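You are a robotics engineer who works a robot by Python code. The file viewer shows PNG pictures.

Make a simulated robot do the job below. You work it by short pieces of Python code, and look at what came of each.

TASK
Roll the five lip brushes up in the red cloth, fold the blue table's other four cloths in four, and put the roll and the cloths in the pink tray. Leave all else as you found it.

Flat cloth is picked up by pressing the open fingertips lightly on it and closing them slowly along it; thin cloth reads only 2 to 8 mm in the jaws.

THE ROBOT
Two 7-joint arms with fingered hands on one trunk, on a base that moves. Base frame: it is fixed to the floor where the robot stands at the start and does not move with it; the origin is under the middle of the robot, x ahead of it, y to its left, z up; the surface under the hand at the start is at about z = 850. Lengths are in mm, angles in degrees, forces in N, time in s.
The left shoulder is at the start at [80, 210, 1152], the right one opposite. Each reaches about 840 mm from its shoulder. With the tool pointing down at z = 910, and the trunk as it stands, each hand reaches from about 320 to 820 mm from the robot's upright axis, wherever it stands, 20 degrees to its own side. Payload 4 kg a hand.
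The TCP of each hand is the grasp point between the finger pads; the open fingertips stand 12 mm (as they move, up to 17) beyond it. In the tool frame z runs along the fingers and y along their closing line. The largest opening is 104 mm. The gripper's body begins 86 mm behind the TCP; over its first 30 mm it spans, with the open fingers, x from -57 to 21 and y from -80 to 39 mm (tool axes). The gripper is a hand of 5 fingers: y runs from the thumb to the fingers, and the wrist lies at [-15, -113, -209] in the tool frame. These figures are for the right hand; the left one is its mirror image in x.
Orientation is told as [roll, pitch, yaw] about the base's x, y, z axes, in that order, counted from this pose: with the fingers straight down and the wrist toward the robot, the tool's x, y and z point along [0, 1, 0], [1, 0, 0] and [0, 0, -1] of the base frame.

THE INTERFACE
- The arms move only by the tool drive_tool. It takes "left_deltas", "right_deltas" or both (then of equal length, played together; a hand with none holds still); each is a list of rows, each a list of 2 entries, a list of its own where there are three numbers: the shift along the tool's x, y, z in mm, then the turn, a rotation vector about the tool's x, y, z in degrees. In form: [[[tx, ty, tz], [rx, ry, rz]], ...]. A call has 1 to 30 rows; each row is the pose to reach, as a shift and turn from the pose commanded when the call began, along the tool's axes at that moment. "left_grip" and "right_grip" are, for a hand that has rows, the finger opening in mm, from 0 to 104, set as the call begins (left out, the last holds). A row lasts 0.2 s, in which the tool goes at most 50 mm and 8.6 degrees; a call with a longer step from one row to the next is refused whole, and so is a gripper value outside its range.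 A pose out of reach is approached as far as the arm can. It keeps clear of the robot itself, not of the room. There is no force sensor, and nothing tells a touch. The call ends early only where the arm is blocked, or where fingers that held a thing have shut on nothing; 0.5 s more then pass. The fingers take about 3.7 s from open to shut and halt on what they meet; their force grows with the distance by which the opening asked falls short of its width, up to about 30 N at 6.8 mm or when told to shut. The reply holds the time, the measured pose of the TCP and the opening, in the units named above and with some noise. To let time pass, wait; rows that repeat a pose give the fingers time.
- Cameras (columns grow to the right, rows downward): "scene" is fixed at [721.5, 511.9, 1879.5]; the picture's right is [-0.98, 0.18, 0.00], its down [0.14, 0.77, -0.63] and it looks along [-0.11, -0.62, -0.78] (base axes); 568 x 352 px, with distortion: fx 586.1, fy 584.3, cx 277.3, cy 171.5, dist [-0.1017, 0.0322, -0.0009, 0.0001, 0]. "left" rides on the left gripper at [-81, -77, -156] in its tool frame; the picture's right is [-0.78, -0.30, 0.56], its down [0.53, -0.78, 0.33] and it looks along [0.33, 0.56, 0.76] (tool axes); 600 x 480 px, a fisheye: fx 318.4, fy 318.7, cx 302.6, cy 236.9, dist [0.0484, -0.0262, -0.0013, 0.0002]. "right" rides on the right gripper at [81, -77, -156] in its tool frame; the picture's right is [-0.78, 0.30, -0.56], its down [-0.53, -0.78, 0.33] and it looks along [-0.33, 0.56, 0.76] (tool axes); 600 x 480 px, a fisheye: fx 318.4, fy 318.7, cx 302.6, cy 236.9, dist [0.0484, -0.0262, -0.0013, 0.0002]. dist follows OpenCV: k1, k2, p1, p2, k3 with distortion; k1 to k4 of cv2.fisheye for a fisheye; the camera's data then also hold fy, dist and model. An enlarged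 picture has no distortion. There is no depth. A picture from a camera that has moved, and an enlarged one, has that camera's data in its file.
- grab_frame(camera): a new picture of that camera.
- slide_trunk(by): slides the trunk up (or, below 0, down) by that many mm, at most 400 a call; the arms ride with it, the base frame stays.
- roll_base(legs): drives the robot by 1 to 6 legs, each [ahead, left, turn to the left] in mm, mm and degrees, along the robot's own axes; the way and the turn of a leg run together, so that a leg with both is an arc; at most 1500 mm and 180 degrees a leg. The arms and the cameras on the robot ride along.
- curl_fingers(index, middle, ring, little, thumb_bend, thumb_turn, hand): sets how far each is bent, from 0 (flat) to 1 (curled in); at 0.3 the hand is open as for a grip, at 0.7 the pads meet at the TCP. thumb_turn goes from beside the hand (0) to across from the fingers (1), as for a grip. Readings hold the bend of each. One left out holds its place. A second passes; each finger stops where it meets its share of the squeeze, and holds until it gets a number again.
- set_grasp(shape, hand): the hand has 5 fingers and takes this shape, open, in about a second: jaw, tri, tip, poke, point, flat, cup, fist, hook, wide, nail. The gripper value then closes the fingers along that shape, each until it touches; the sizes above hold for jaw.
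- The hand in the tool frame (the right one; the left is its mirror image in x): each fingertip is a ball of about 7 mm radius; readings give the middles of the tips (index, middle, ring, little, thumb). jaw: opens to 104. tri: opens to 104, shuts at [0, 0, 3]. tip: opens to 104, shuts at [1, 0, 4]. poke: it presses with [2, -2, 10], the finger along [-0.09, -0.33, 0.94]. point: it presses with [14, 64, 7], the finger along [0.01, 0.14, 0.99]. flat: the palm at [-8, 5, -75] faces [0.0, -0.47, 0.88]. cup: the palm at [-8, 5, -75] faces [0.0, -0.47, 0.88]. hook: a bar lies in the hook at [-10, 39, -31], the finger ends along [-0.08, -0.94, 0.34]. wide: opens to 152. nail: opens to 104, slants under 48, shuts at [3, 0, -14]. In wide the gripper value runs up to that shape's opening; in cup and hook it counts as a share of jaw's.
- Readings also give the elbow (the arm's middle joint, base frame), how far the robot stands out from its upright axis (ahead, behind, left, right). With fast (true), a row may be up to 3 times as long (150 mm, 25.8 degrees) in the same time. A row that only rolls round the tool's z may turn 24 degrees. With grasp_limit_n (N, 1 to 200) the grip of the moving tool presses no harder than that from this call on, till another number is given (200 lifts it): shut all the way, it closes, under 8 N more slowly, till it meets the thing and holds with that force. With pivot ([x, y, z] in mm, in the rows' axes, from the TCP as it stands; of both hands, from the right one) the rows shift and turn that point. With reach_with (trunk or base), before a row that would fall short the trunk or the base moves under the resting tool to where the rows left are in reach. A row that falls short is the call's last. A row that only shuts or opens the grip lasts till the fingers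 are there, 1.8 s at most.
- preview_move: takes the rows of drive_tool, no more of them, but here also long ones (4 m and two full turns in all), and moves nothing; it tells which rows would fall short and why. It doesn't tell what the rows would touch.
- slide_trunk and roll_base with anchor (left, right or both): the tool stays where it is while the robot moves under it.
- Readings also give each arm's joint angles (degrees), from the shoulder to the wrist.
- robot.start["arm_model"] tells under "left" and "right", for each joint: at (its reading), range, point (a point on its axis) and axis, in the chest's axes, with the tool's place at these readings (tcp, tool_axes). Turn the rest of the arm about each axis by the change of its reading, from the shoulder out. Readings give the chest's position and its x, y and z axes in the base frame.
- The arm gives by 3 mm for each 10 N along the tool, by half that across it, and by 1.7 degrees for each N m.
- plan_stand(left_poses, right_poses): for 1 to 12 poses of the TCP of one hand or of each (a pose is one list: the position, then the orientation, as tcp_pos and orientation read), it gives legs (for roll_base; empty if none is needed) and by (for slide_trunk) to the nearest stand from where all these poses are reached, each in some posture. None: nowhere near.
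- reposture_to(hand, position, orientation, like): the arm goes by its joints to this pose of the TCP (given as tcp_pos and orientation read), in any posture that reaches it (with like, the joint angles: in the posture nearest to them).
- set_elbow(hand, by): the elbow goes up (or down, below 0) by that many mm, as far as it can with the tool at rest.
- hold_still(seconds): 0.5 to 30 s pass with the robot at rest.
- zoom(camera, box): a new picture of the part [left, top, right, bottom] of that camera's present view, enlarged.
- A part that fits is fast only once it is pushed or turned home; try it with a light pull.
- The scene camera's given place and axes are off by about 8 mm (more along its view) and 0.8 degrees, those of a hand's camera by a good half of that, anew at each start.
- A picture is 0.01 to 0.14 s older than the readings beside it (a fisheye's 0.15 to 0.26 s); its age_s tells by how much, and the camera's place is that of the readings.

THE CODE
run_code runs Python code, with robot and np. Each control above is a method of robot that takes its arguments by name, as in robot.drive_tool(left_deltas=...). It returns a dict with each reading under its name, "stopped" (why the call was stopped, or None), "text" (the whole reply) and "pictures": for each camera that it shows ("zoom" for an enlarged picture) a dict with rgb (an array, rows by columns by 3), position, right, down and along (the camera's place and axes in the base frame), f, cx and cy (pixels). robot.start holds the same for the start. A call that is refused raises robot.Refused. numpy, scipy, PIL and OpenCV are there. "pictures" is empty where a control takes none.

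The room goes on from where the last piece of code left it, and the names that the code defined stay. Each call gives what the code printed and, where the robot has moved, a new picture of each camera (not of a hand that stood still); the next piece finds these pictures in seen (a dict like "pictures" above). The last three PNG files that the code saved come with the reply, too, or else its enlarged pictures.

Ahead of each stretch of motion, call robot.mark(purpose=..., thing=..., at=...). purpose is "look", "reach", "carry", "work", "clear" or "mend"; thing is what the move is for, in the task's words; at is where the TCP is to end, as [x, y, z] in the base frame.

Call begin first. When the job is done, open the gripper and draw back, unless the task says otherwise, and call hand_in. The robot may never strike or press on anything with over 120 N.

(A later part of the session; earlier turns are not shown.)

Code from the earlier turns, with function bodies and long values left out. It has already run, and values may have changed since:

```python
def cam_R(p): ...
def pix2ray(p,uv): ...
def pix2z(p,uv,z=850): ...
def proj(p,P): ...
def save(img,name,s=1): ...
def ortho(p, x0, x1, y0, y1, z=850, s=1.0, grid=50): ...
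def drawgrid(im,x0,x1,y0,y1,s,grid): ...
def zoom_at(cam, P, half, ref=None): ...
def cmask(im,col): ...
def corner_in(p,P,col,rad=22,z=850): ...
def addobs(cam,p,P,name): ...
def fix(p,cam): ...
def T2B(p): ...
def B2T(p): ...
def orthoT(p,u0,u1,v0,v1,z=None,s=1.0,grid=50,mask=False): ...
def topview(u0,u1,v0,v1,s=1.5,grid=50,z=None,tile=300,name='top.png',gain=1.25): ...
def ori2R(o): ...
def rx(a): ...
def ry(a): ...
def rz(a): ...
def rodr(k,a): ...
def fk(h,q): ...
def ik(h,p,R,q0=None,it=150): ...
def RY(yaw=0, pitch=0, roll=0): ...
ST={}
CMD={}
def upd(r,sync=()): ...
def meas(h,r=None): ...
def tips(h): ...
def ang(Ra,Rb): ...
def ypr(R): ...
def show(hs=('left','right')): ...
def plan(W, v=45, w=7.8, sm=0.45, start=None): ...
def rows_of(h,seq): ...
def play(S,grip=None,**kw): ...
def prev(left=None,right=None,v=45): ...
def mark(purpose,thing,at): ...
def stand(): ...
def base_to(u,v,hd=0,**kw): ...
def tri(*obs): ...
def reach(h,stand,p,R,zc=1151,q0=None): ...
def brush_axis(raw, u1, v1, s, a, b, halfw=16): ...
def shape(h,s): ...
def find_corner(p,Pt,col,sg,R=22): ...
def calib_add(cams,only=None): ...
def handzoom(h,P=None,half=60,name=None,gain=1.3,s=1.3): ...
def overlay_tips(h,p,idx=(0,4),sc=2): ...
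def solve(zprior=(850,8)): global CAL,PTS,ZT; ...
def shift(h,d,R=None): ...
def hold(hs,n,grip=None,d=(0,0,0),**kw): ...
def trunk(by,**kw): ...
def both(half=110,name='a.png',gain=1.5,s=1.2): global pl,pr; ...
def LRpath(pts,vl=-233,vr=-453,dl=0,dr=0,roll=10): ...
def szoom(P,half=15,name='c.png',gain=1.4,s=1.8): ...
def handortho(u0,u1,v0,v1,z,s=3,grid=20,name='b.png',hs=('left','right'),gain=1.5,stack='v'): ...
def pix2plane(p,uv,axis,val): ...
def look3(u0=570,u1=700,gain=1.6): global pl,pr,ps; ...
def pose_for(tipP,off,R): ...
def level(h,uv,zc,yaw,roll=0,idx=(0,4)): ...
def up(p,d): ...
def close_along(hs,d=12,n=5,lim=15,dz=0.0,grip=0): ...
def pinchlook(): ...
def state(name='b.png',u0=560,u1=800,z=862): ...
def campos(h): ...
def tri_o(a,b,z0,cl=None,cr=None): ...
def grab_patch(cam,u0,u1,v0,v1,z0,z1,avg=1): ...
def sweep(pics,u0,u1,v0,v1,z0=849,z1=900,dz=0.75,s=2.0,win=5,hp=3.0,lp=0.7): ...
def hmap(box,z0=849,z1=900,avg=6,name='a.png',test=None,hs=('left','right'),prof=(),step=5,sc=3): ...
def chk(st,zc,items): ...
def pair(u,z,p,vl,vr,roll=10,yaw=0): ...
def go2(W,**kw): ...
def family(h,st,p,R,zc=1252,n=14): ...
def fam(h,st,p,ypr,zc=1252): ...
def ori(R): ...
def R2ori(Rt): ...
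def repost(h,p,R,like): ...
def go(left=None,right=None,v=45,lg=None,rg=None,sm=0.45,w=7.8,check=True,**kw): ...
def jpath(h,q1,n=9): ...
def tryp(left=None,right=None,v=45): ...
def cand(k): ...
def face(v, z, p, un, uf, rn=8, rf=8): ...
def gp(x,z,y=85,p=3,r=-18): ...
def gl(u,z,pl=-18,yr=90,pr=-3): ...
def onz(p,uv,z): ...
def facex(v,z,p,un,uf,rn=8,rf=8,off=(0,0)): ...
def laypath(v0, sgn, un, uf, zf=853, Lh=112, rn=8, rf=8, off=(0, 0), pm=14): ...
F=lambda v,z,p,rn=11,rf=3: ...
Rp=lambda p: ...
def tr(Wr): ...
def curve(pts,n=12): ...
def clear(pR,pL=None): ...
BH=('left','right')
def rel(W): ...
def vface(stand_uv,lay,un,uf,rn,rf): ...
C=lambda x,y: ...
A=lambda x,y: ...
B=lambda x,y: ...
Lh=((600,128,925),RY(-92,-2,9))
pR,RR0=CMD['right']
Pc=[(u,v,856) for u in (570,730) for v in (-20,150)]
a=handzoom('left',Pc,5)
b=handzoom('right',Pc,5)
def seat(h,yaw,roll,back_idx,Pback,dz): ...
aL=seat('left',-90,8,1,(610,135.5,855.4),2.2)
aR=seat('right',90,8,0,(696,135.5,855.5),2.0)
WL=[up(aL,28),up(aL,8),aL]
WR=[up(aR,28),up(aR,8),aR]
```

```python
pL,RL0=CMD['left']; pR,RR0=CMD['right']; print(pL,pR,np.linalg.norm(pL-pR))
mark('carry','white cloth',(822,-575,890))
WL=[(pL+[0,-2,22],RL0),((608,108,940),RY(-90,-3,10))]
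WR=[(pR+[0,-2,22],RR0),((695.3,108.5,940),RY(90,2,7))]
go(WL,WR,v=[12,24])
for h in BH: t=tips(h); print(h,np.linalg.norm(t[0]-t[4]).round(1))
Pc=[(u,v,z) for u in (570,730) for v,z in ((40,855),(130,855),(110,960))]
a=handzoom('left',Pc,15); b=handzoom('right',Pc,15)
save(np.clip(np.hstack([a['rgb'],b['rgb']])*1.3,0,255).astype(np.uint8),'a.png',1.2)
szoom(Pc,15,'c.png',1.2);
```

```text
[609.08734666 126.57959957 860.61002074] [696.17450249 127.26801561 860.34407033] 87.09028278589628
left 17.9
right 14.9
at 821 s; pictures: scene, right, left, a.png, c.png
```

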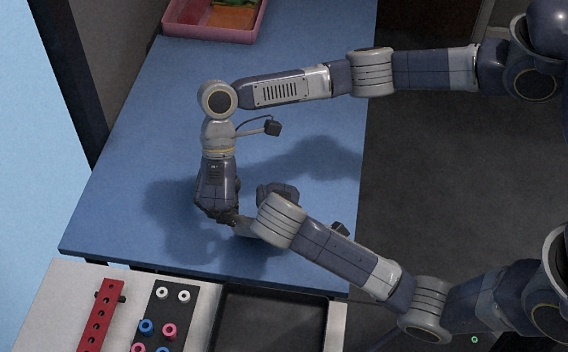

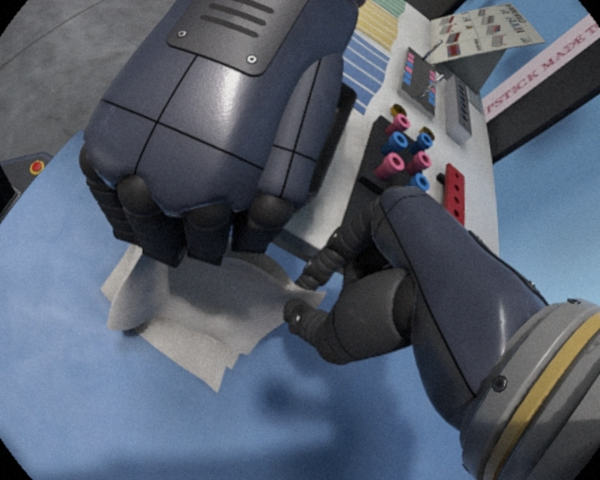

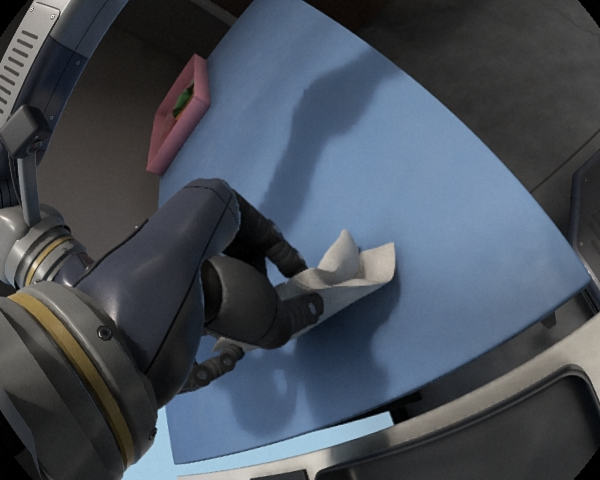

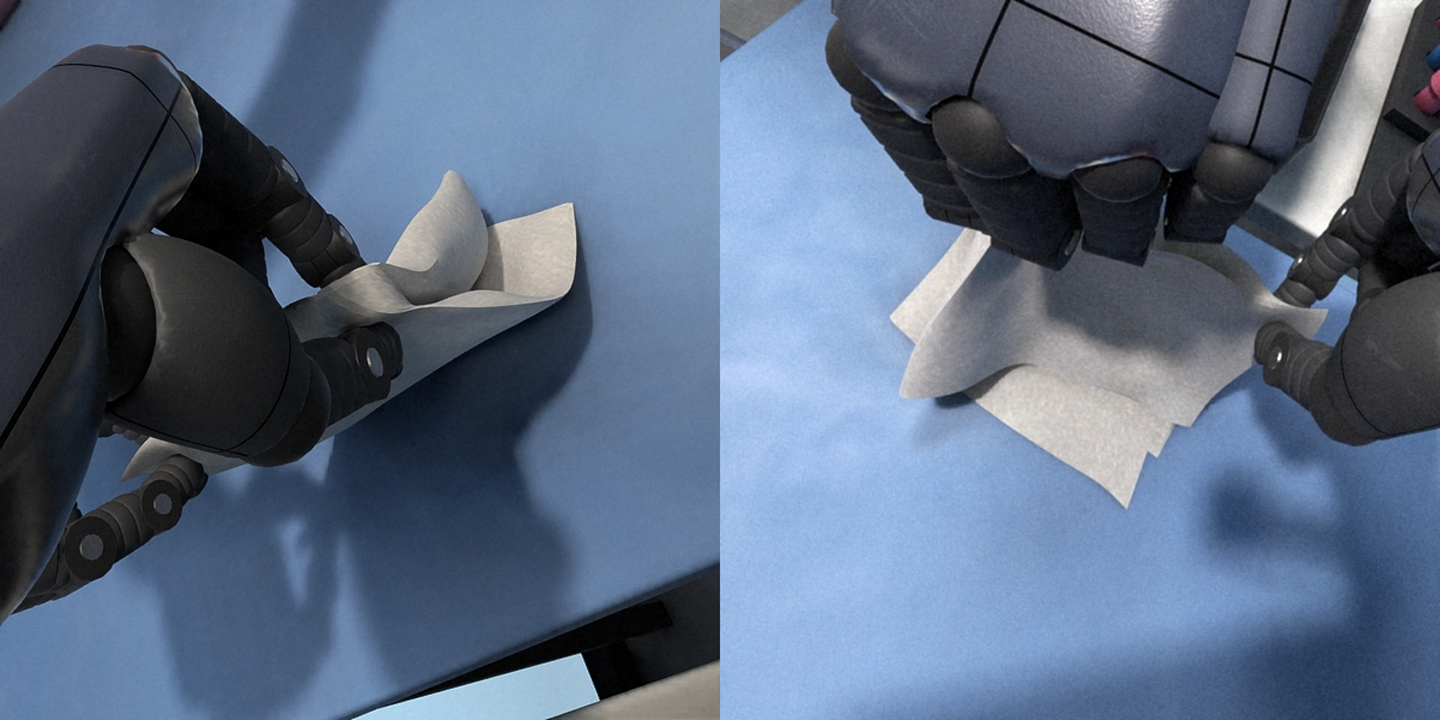

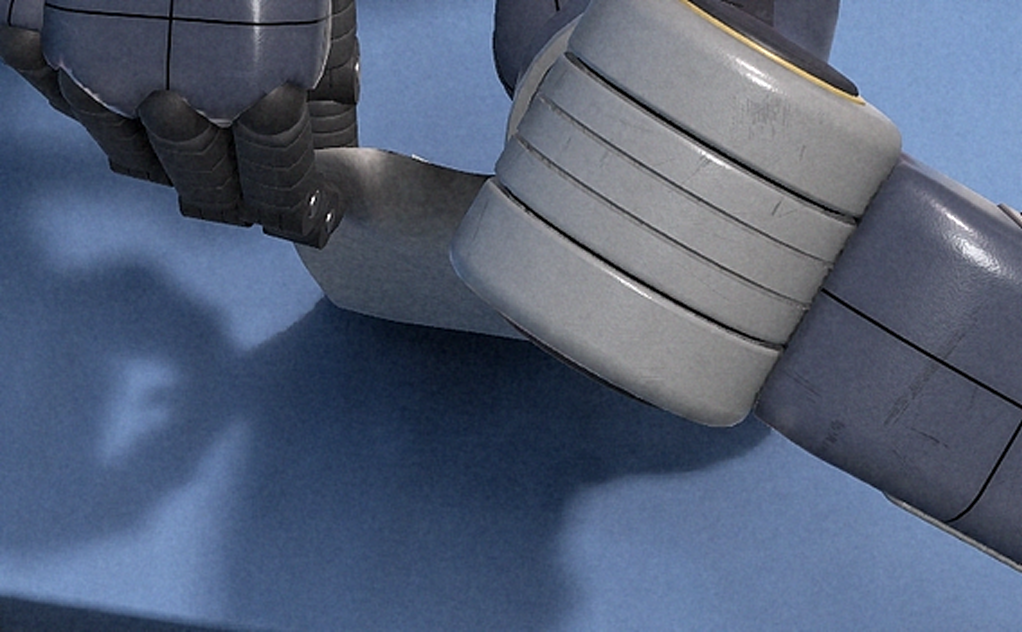

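```python
W=[face(95,1000,3,606,693.3,11,7),face(88,1042,4,604,691.3,11,7)]
print(tryp([w[0] for w in W],[w[1] for w in W]))
go2(W,v=[24,26])
show()
for h in BH: t=tips(h); print(h,np.linalg.norm(t[0]-t[4]).round(1))
Pc=[(u,v,z) for u in (570,730) for v,z in ((40,920),(120,920),(88,1050))]
a=handzoom('left',Pc,15); b=handzoom('right',Pc,15)
save(np.clip(np.hstack([a['rgb'],b['rgb']])*1.3,0,255).astype(np.uint8),'a.png',1.2)
sc=szoom(Pc,15,'c.png',1.3);
```

```text
(4, 'every row is in reach')
left uvz [ 603.3   89.2 1042.1] ypr [-90.1  -4.1  10.9] err [-0.7  1.2  0.1] w 8.2 q [ -34   46   20   90   23 -109  -64] elb [ 366.  234. 1028.]
right uvz [ 690.9   88.9 1042.3] ypr [89.8  4.2  7. ] err [-0.4  0.9  0.3] w 12.0 q [ 15  77 -59  50  91 -92 -55] elb [ 479. -158. 1174.]
t 822.3 stopped None
left 17.9
right 14.9
at 824 s; pictures: scene, right, left, a.png, c.png
```

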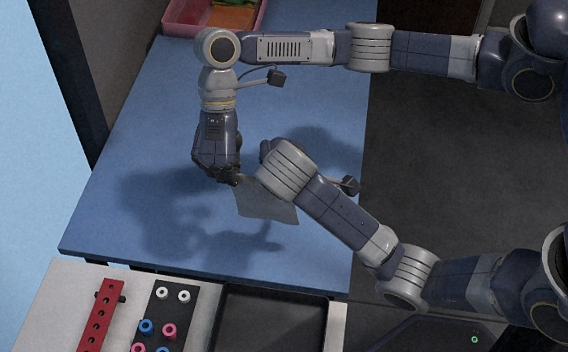

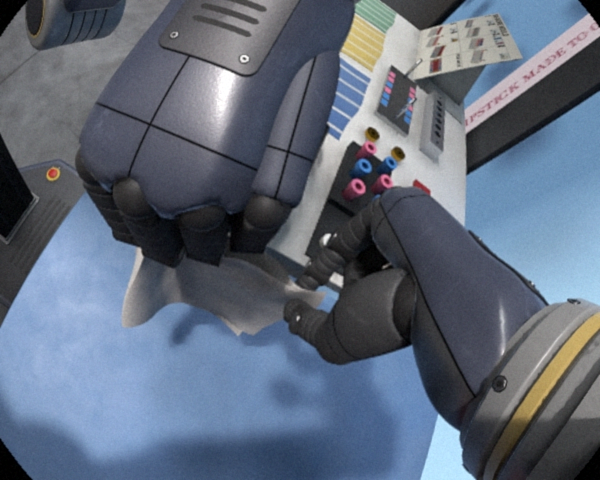

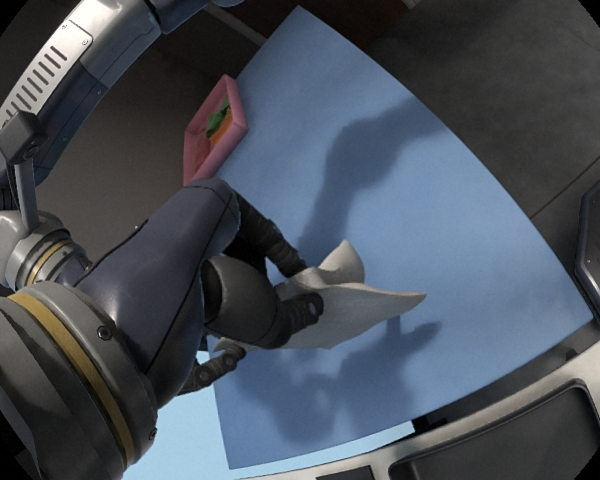

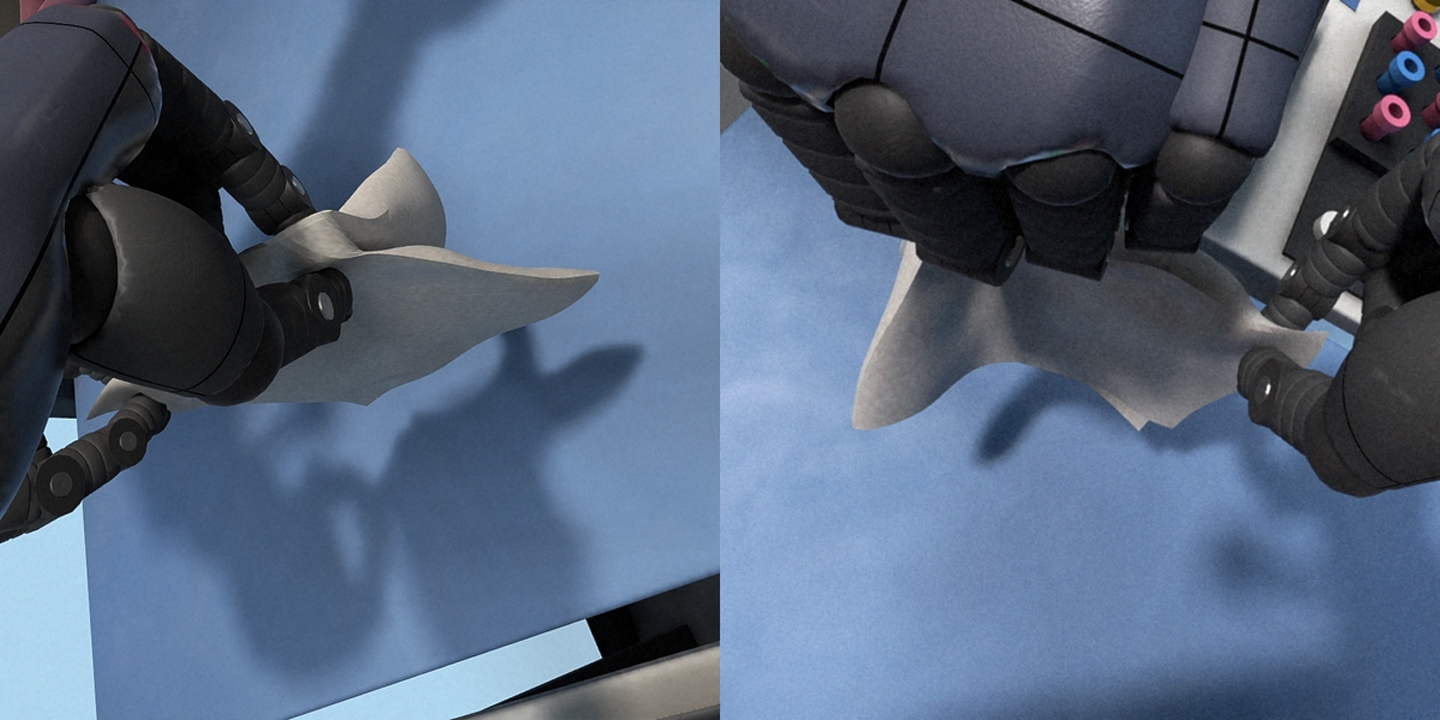

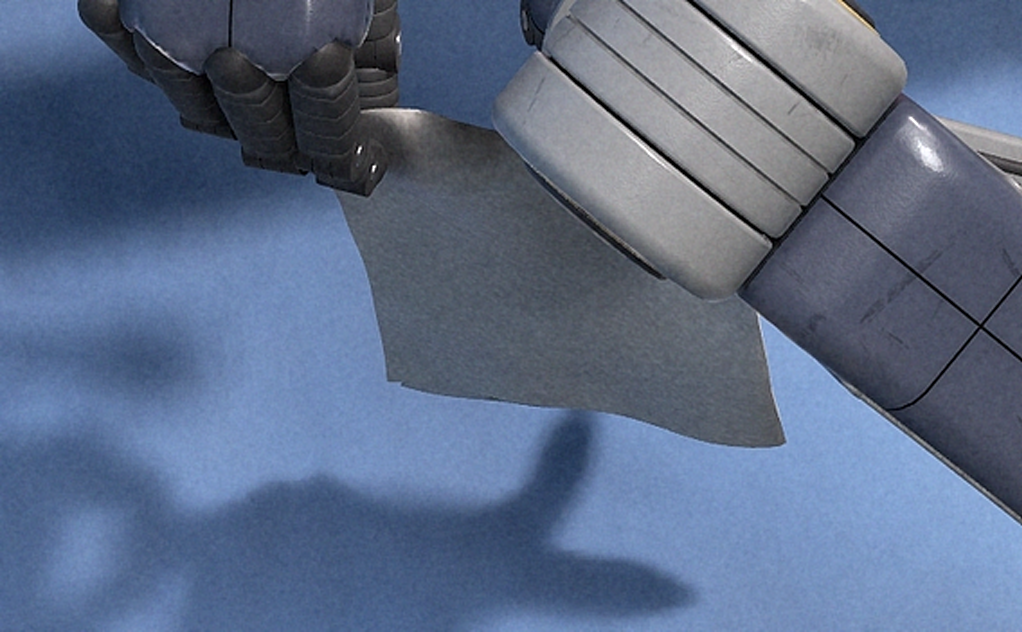

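```python
A=lambda x,y:(a,(x/1.2,y/1.2)); B=lambda x,y:(b,((x-720)/1.2,y/1.2)); C=lambda x,y:(sc,(x/1.8,y/1.8))
print('L closed',tri(A(598,273),C(786,443)))
print('L outer far',tri(A(369,405),C(388,381)))
print('R closed',tri(A(399,148),B(854,427)))
for z in (940,950,960): print(z,onz(*B(1139,431),z),onz(*B(1172,428),z))
su,sv,_=stand()
lay=[(-660,1040,4),(-672,1000,8),(-676,975,12),(-660,962,14),(-634,950,14),(-606,930,11),(-587,908,6),(-577,892,0)]
for st in [(340,-600),(340,-570),(340,-540),(340,-510)]:
    print(st,tryp(*vface(st,lay,838,925.3,11,7),v=20))
```

```text
L closed (array([569.1,  93.3, 928.2]), [0.5, 0.5])
L outer far (array([690.1,  88.2, 922.3]), [0.6, 0.6])
R closed (array([598.1,  28.6, 973.8]), [0.1, 0.1])
940 [685.5  67.8 940. ] [697.7  74.4 940. ]
950 [683.4  66.1 950. ] [695.1  72.5 950. ]
960 [681.2  64.5 960. ] [692.5  70.6 960. ]
(340, -600) (12, 'every row is in reach')
(340, -570) (13, 'every row is in reach')
(340, -540) (15, 'every row is in reach')
(340, -510) (16, 'every row is in reach')
at 824 s; pictures: scene
```

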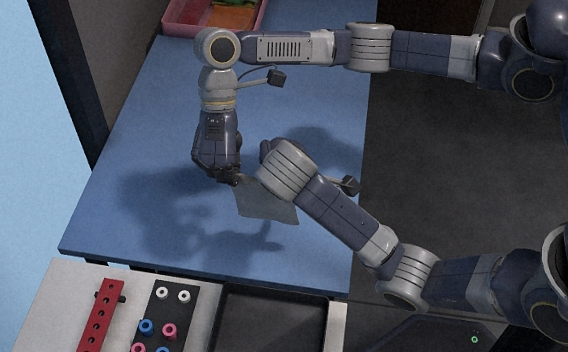

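```python
base_to(340,-525)
for h in BH: CMD[h]=meas(h)
show()
for h in BH: t=tips(h); print(h,np.linalg.norm(t[0]-t[4]).round(1))
Pc=[(u,v,865) for u in (790,950) for v in (-720,-520)]
a=handzoom('left',Pc,10); b=handzoom('right',Pc,10)
save(np.clip(np.hstack([a['rgb'],b['rgb']])*1.8,0,255).astype(np.uint8),'a.png',1.2)
handortho(760,1000,-740,-480,862,s=2.6,grid=20,name='b.png',gain=1.8,stack='h')
```

```text
stand (np.float64(340.5), np.float64(-523.4), 0.3) None
left uvz [ 820.9 -579.3 1042. ] ypr [-90.   -4.   10.8] err [0. 0. 0.] w 8.2 q [ -34   46   20   90   23 -109  -64] elb [ 583. -434. 1028.]
right uvz [ 908.5 -578.7 1042.1] ypr [89.9  4.1  7. ] err [0. 0. 0.] w 12.0 q [ 15  77 -59  50  91 -92 -55] elb [ 697. -825. 1174.]
t 828.5 stopped None
left 17.9
right 14.9
at 829 s; pictures: scene, right, left, a.png, b.png
```

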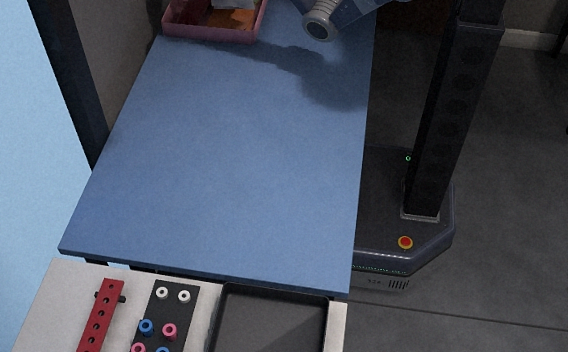

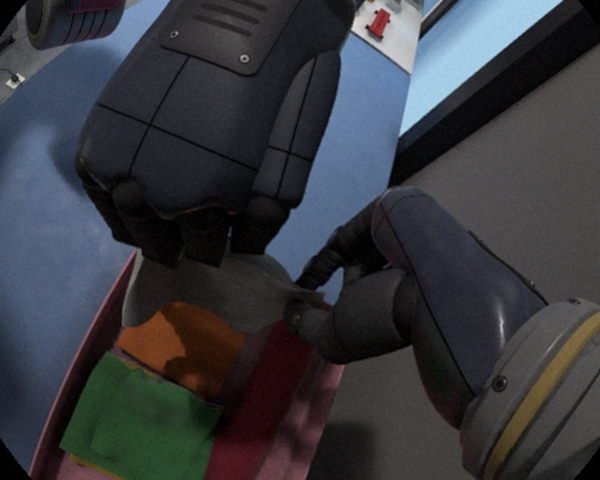

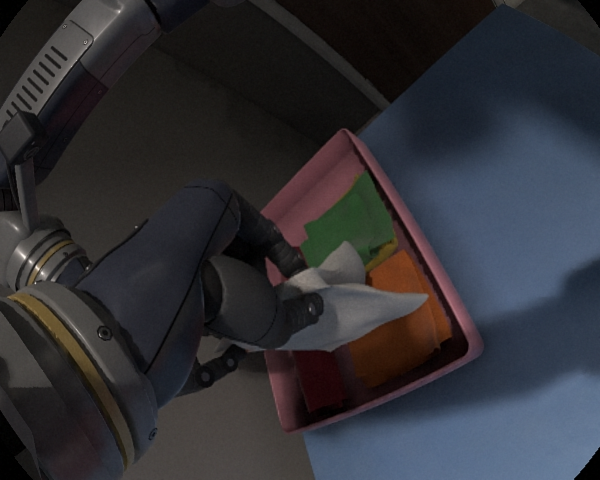

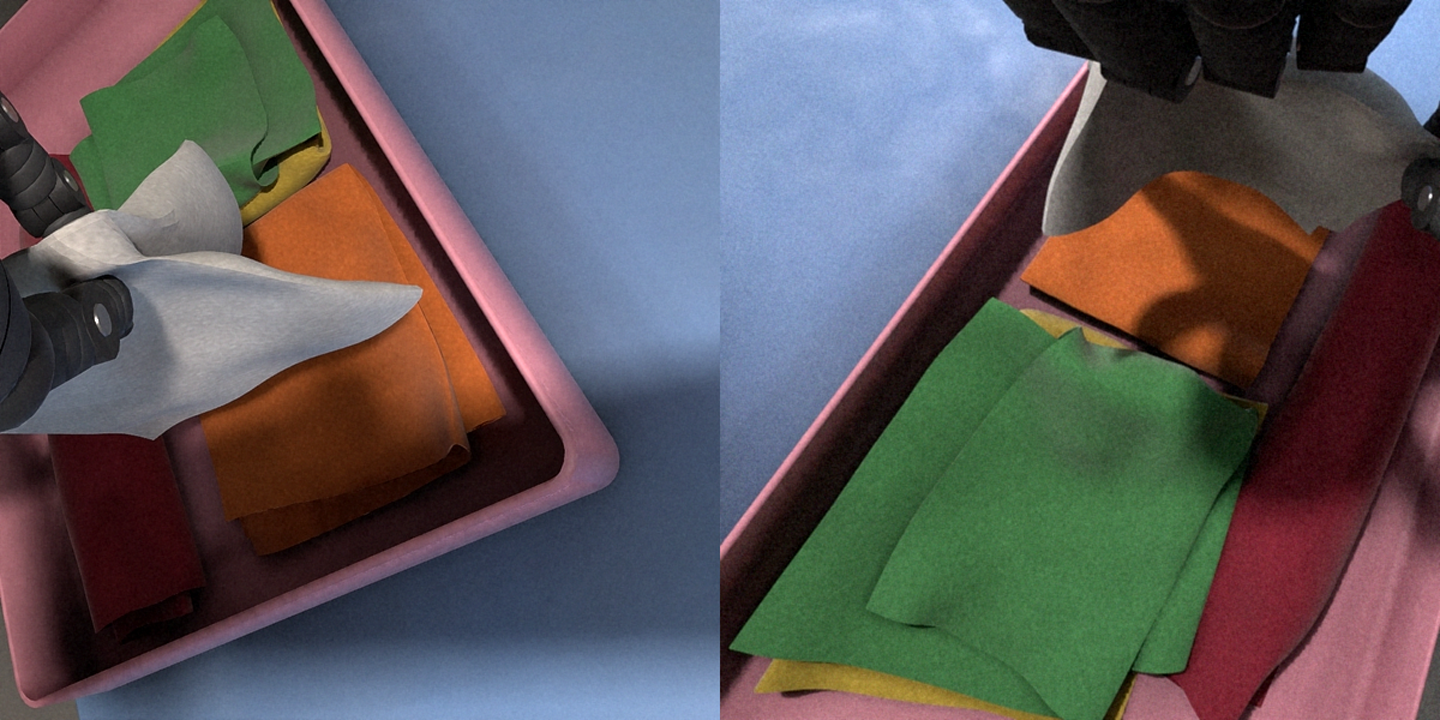

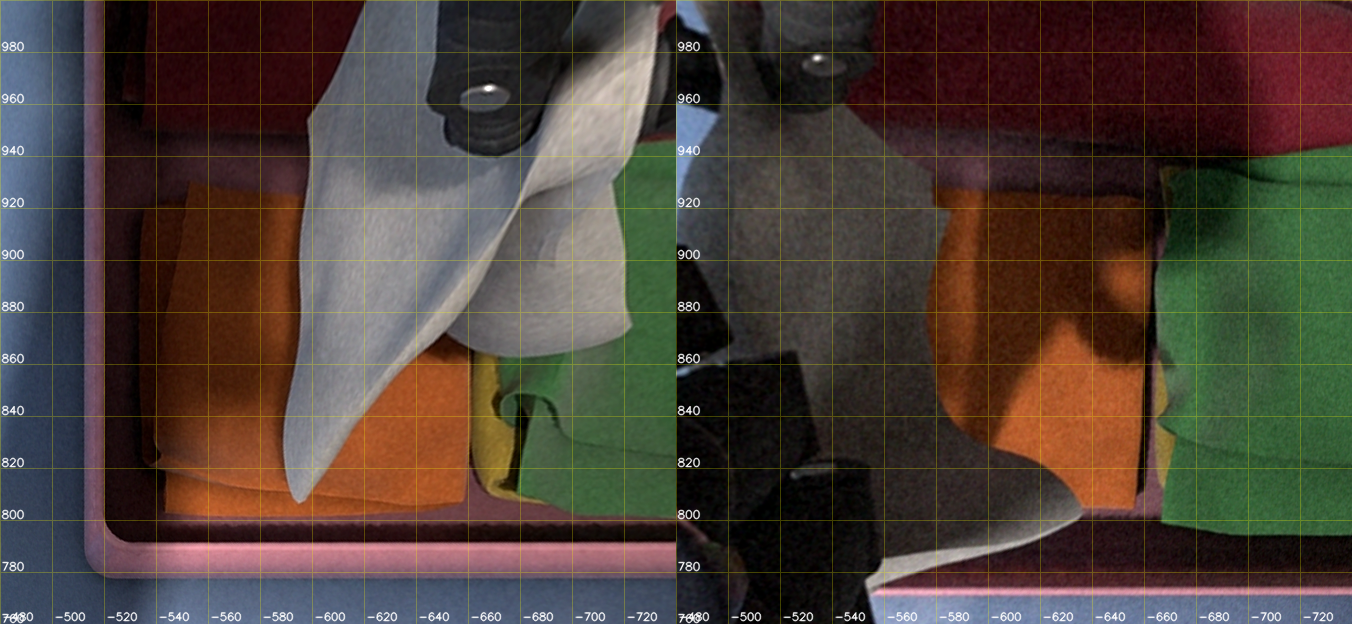

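```python
lay=[(-640,1040,5),(-670,1024,7),(-669,1002,10),(-654,989,14),(-631,969,15),(-607,942,12),(-588,914,6),(-577,894,1)]
Wt=[face(v,z,p,834,921.3,10,7) for v,z,p in lay]
print(tryp([w[0] for w in Wt],[w[1] for w in Wt],v=20))
go2(Wt[:5],v=[32,24,13,13,15])
show()
Pc=[(u,v,875) for u in (790,950) for v in (-720,-570)]
a=handzoom('left',Pc,10); b=handzoom('right',Pc,10)
save(np.clip(np.hstack([a['rgb'],b['rgb']])*1.7,0,255).astype(np.uint8),'a.png',1.2)
sc=szoom([(u,v,z) for u in (780,960) for v,z in ((-540,860),(-680,880))],15,'c.png',1.5);
```

```text
(14, 'every row is in reach')
left uvz [ 833.6 -630.   968.9] ypr [-90.1 -14.9  10.2] err [-0.4  1.  -0.1] w 6.7 q [-37  37  23  81  33 -89 -71] elb [ 547. -421. 1000.]
right uvz [ 921.3 -630.3  969.2] ypr [90.  15.1  6.9] err [0.  0.7 0.2] w 12.0 q [ 15  74 -64  44  83 -91 -61] elb [ 694. -824. 1162.]
t 831.7 stopped None
at 832 s; pictures: scene, right, left, a.png, c.png
```

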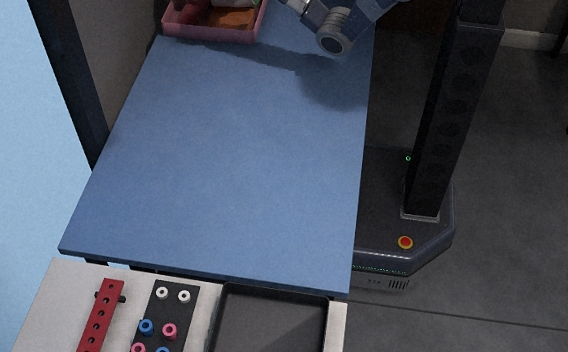

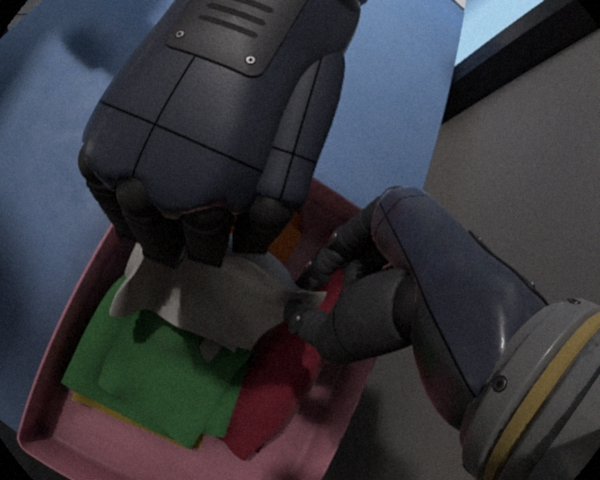

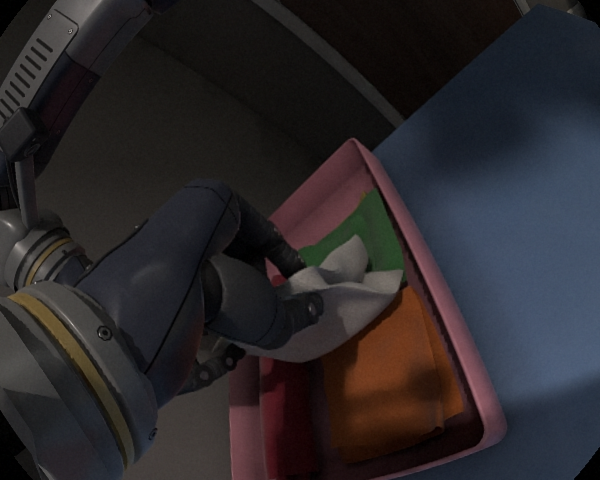

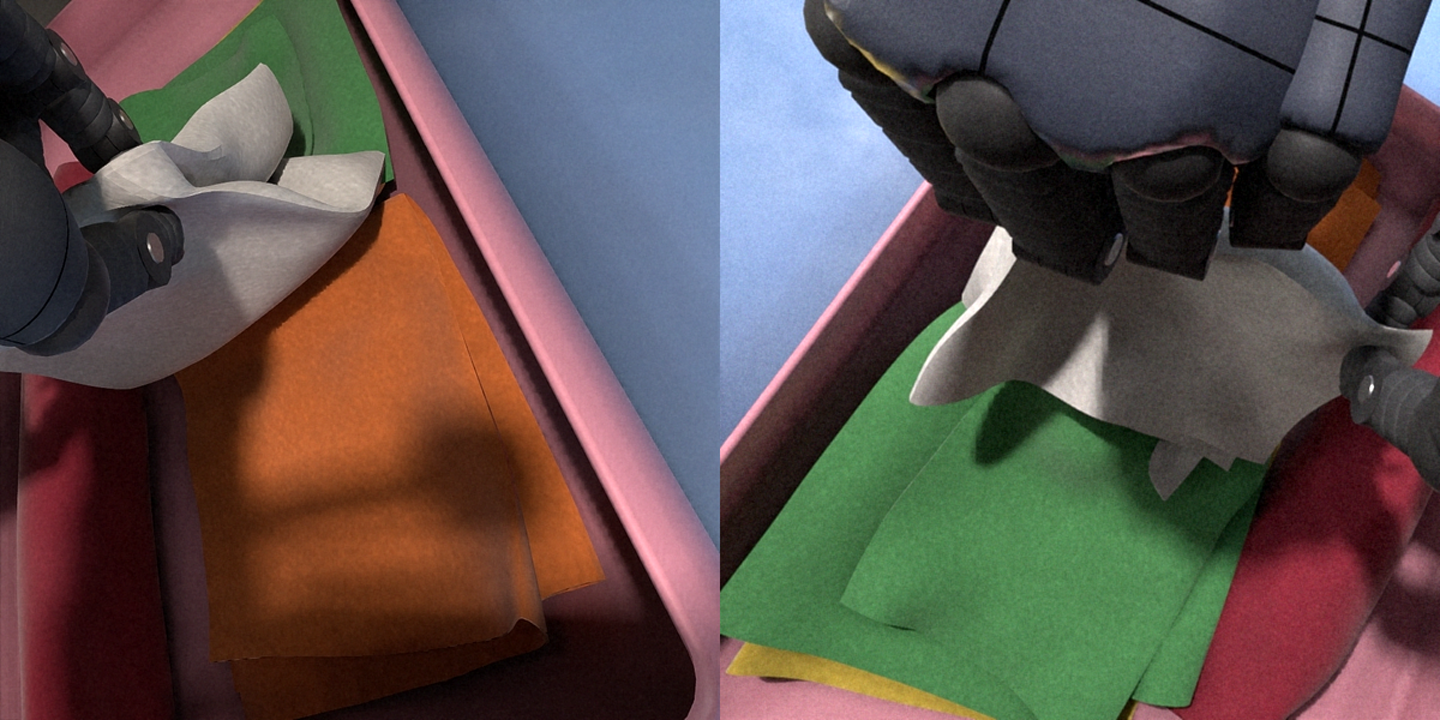

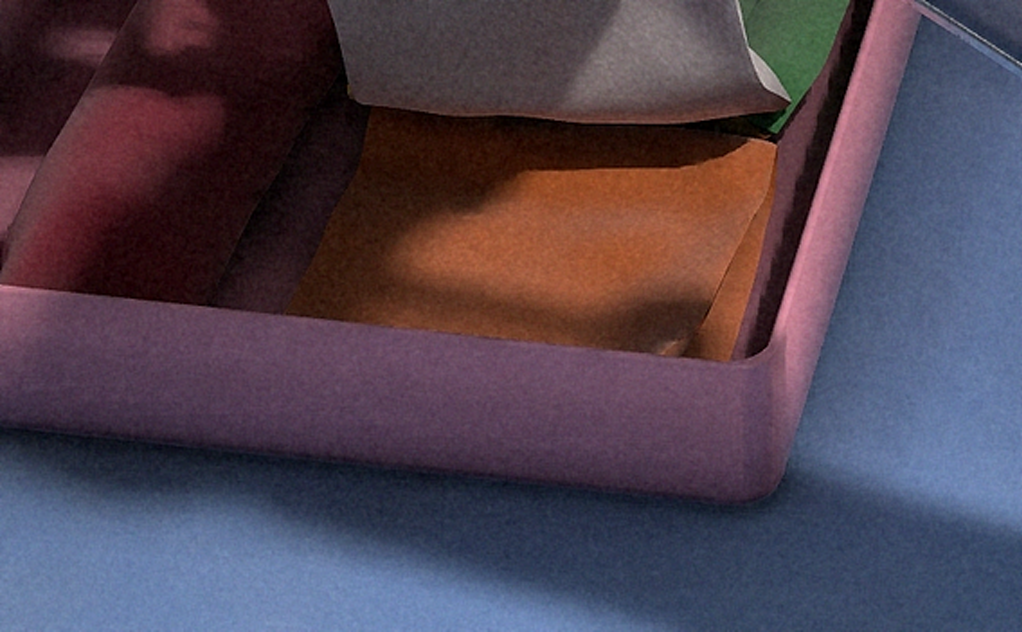

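```python
B=lambda x,y:(b,((x-720)/1.2,y/1.2)); A=lambda x,y:(a,(x/1.2,y/1.2))
print(onz(*B(1164,501),882),onz(*A(384,152),880))
Wt=[face(v,z,p,834,921.3,10,7) for v,z,p in [(-610,943,13),(-595,916,9),(-587,895,5)]]
go2(Wt,v=[15,14,10])
show()
Pc=[(u,v,875) for u in (790,950) for v in (-720,-550)]
a=handzoom('left',Pc,10); b=handzoom('right',Pc,10)
save(np.clip(np.hstack([a['rgb'],b['rgb']])*1.7,0,255).astype(np.uint8),'a.png',1.2)
handortho(770,980,-740,-520,880,s=3.2,grid=20,name='b.png',gain=1.6,hs=('right',))
sc=szoom([(u,v,z) for u in (780,960) for v,z in ((-540,860),(-680,880))],15,'c.png',1.5);
```

```text
[ 901.2 -702.2  882. ] [ 801.5 -664.7  880. ]
left uvz [ 833.7 -586.9  894.7] ypr [-90.2  -5.   10.2] err [-0.3  0.1 -0.3] w 6.7 q [-35  32  22  77  27 -88 -77] elb [ 532. -403.  987.]
right uvz [ 920.9 -586.2  895.3] ypr [90.2  5.   7.2] err [-0.4  0.8  0.3] w 12.0 q [ 11  66 -62  36  87 -81 -71] elb [ 684. -803. 1123.]
t 834.0 stopped None
at 834 s; pictures: scene, right, left, a.png, b.png, c.png
```

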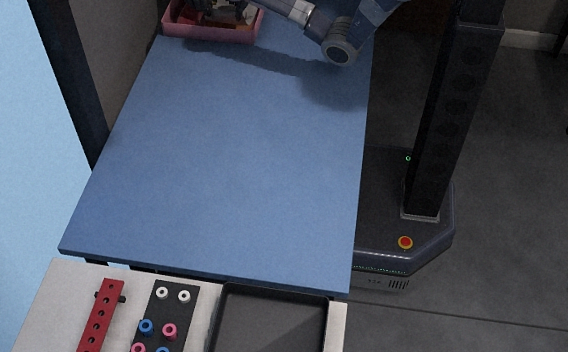

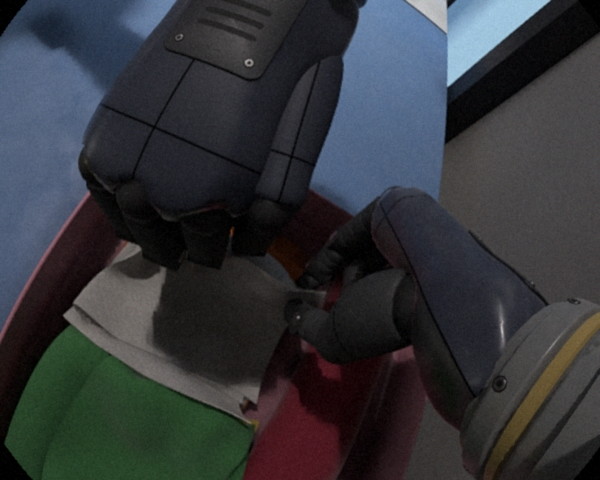

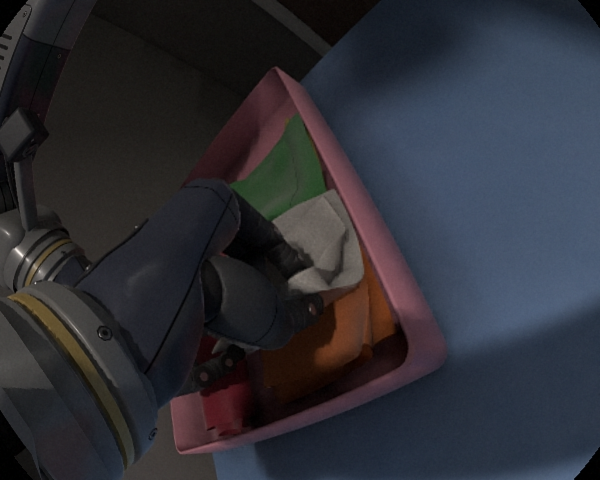

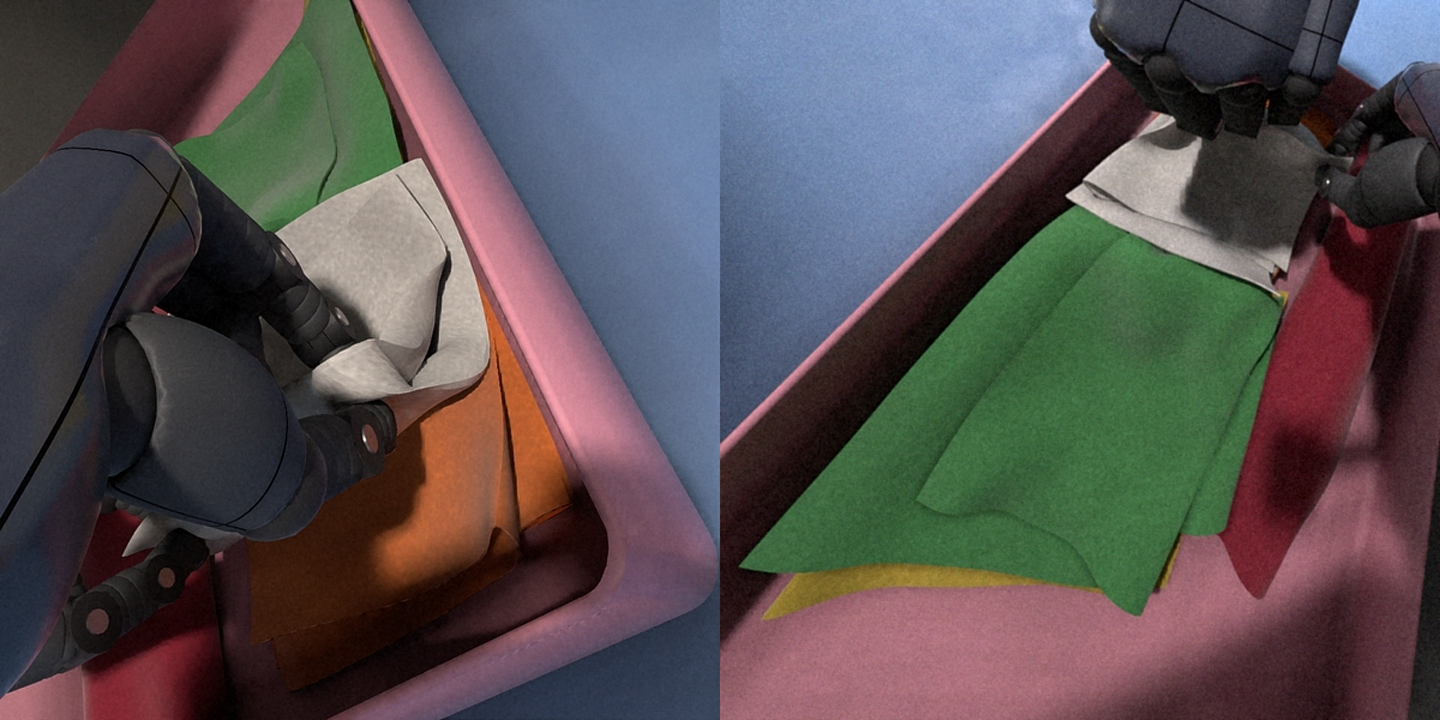

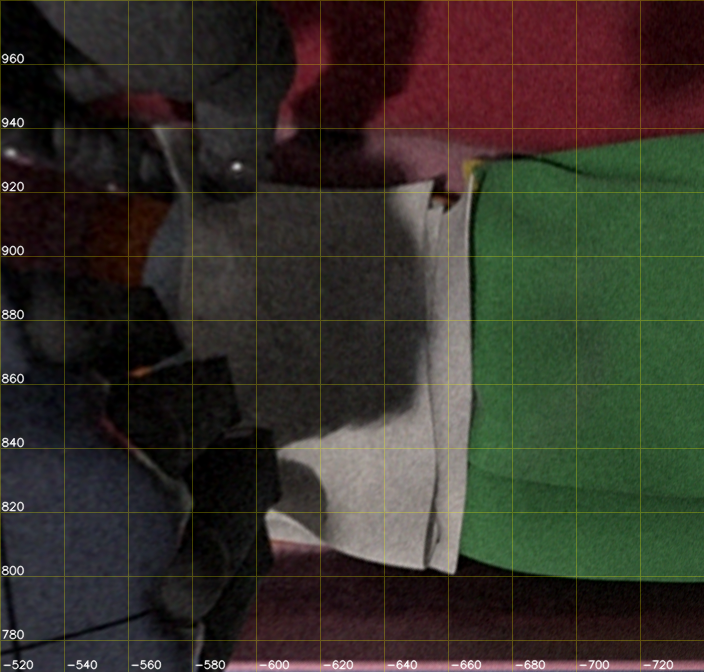

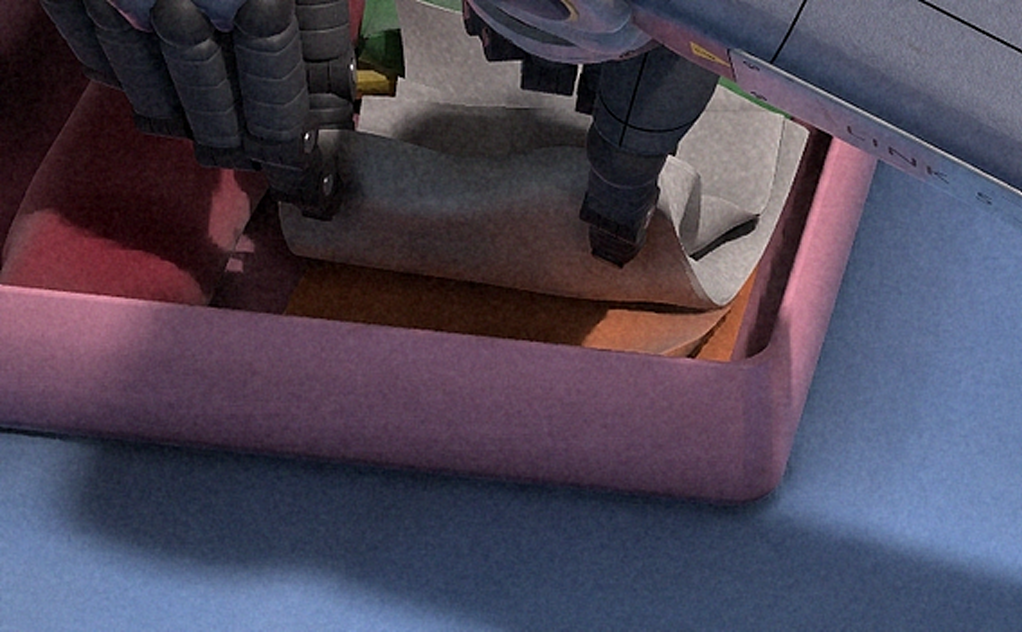

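```python
go2([face(-578,891,3,833,920.3,10,7),face(-569,889,0,833,920.3,10,7)],v=8)
show()
Pc=[(u,v,880) for u in (790,950) for v in (-690,-510)]
a=handzoom('left',Pc,10); b=handzoom('right',Pc,10)
save(np.clip(np.hstack([a['rgb'],b['rgb']])*1.7,0,255).astype(np.uint8),'a.png',1.2)
sc=szoom([(u,v,z) for u in (780,960) for v,z in ((-520,880),(-660,880))],15,'c.png',1.5);
```

```text
left uvz [ 833.3 -568.4  889.1] ypr [-90.2  -0.1   9.9] err [0.3 0.6 0.1] w 6.7 q [-34  32  21  78  23 -90 -76] elb [ 535. -401.  988.]
right uvz [ 920.3 -568.5  888.5] ypr [90.2 -0.1  7. ] err [-0.   0.5 -0.5] w 12.0 q [ 10  64 -59  34  89 -79 -74] elb [ 680. -796. 1113.]
t 835.2 stopped None
at 835 s; pictures: scene, right, left, a.png, c.png
```

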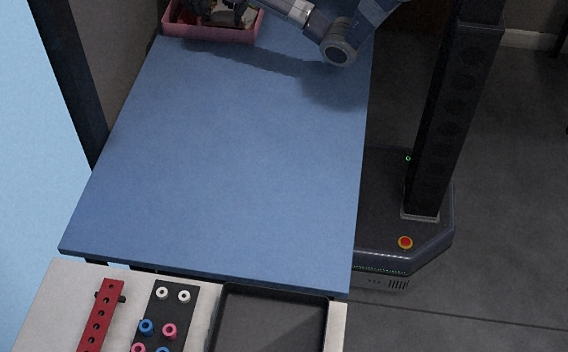

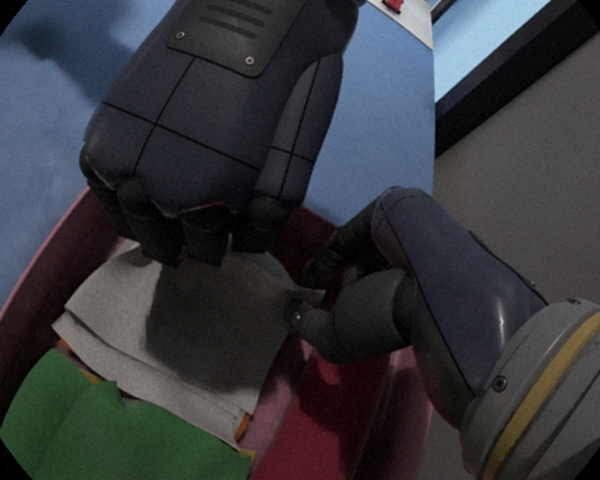

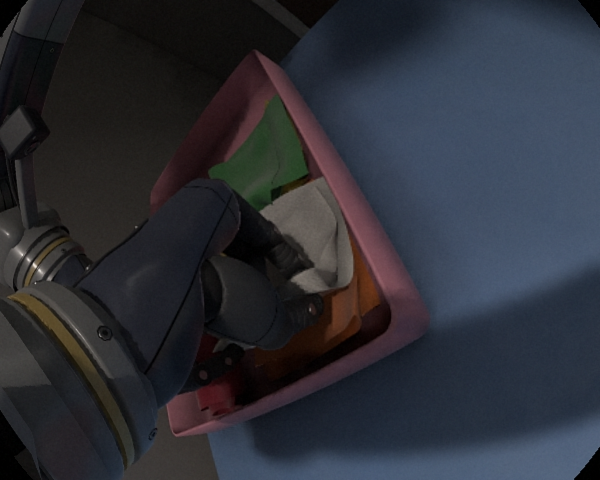

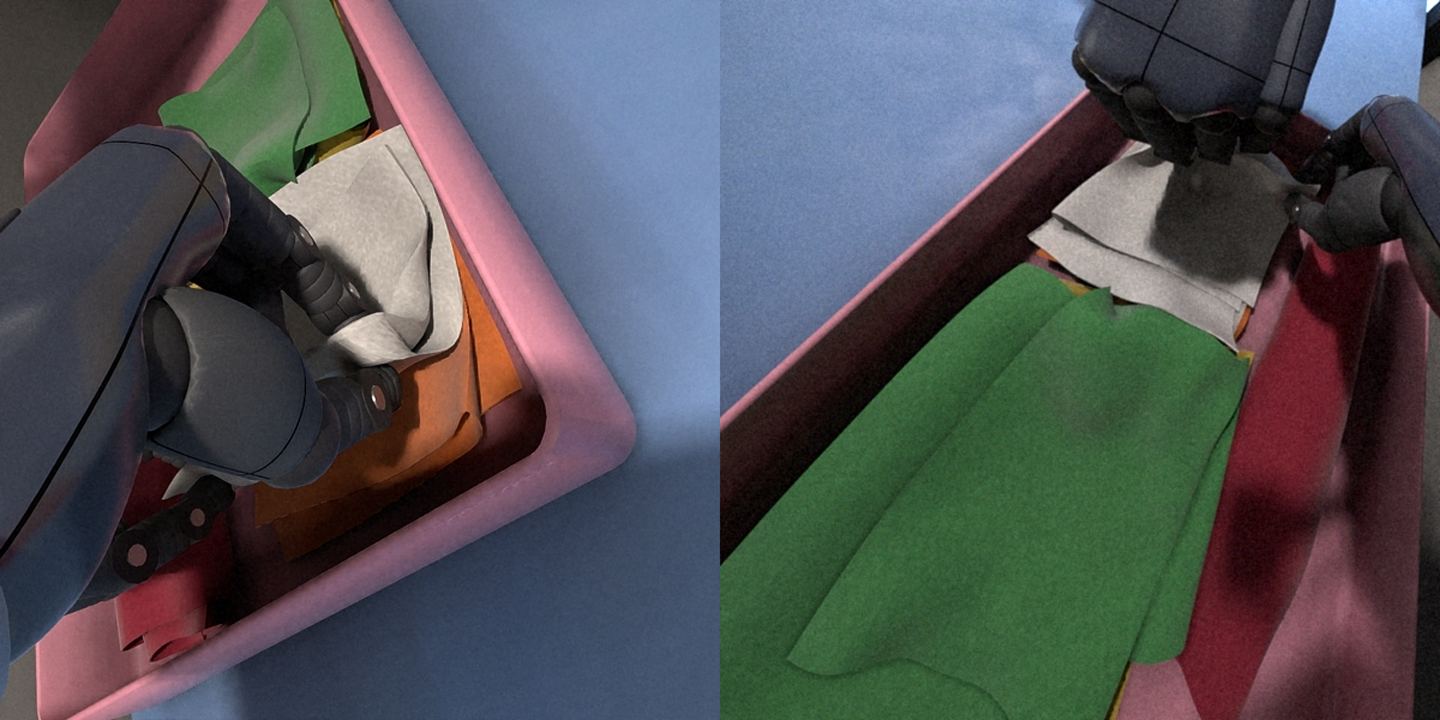

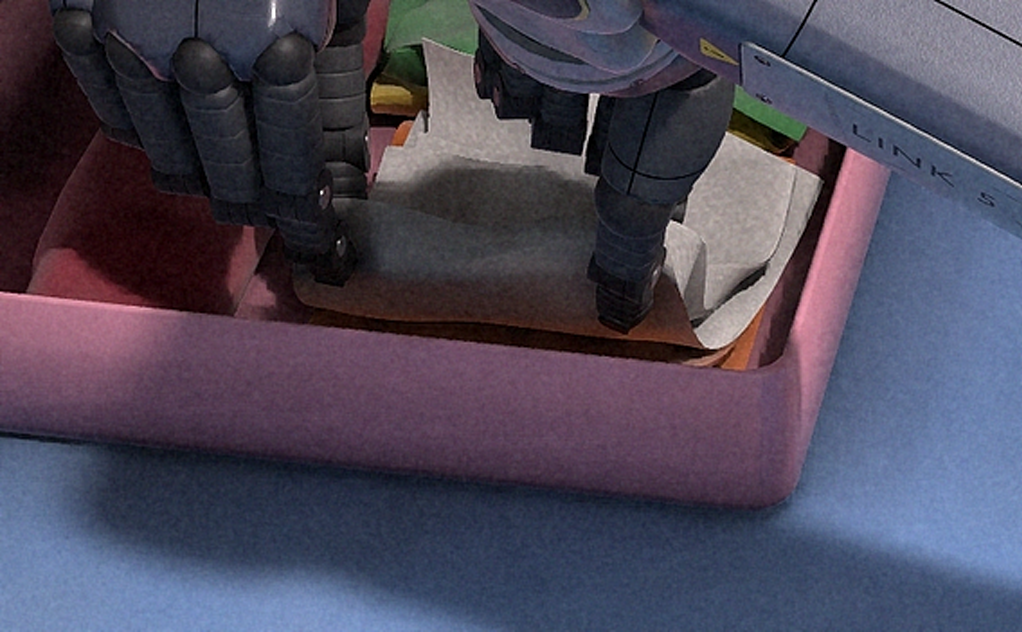

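```python
mark('clear','white cloth',(830,-570,955))
go2([face(-569,893,-3,833,920.3,10,7)],v=2.2,lg=26,rg=26,grasp_limit_n=200)
go2([face(-562,912,-6,833,921,10,7),face(-566,958,-2,830,922,10,7)],v=[12,30])
show()
handortho(760,1000,-720,-480,872,s=2.8,grid=20,name='b.png',gain=1.6,stack='h')
Pc=[(u,v,880) for u in (790,950) for v in (-690,-510)]
a=handzoom('left',Pc,10); b=handzoom('right',Pc,10)
save(np.clip(np.hstack([a['rgb'],b['rgb']])*1.7,0,255).astype(np.uint8),'a.png',1.2)
sc=szoom([(u,v,z) for u in (780,960) for v,z in ((-520,880),(-660,880))],15,'c.png',1.5);
```

```text
left uvz [ 830.  -565.5  957.8] ypr [-90.1   2.   10. ] err [-0.   0.5 -0.2] w 26.0 q [ -34   39   20   84   19 -101  -71] elb [ 558. -418. 1005.]
right uvz [ 921.7 -565.4  958.2] ypr [90.  -2.   6.8] err [-0.3  0.6  0.2] w 25.5 q [ 13  69 -58  42  91 -84 -67] elb [ 686. -812. 1133.]
t 838.2 stopped None
at 838 s; pictures: scene, right, left, b.png, a.png, c.png
```

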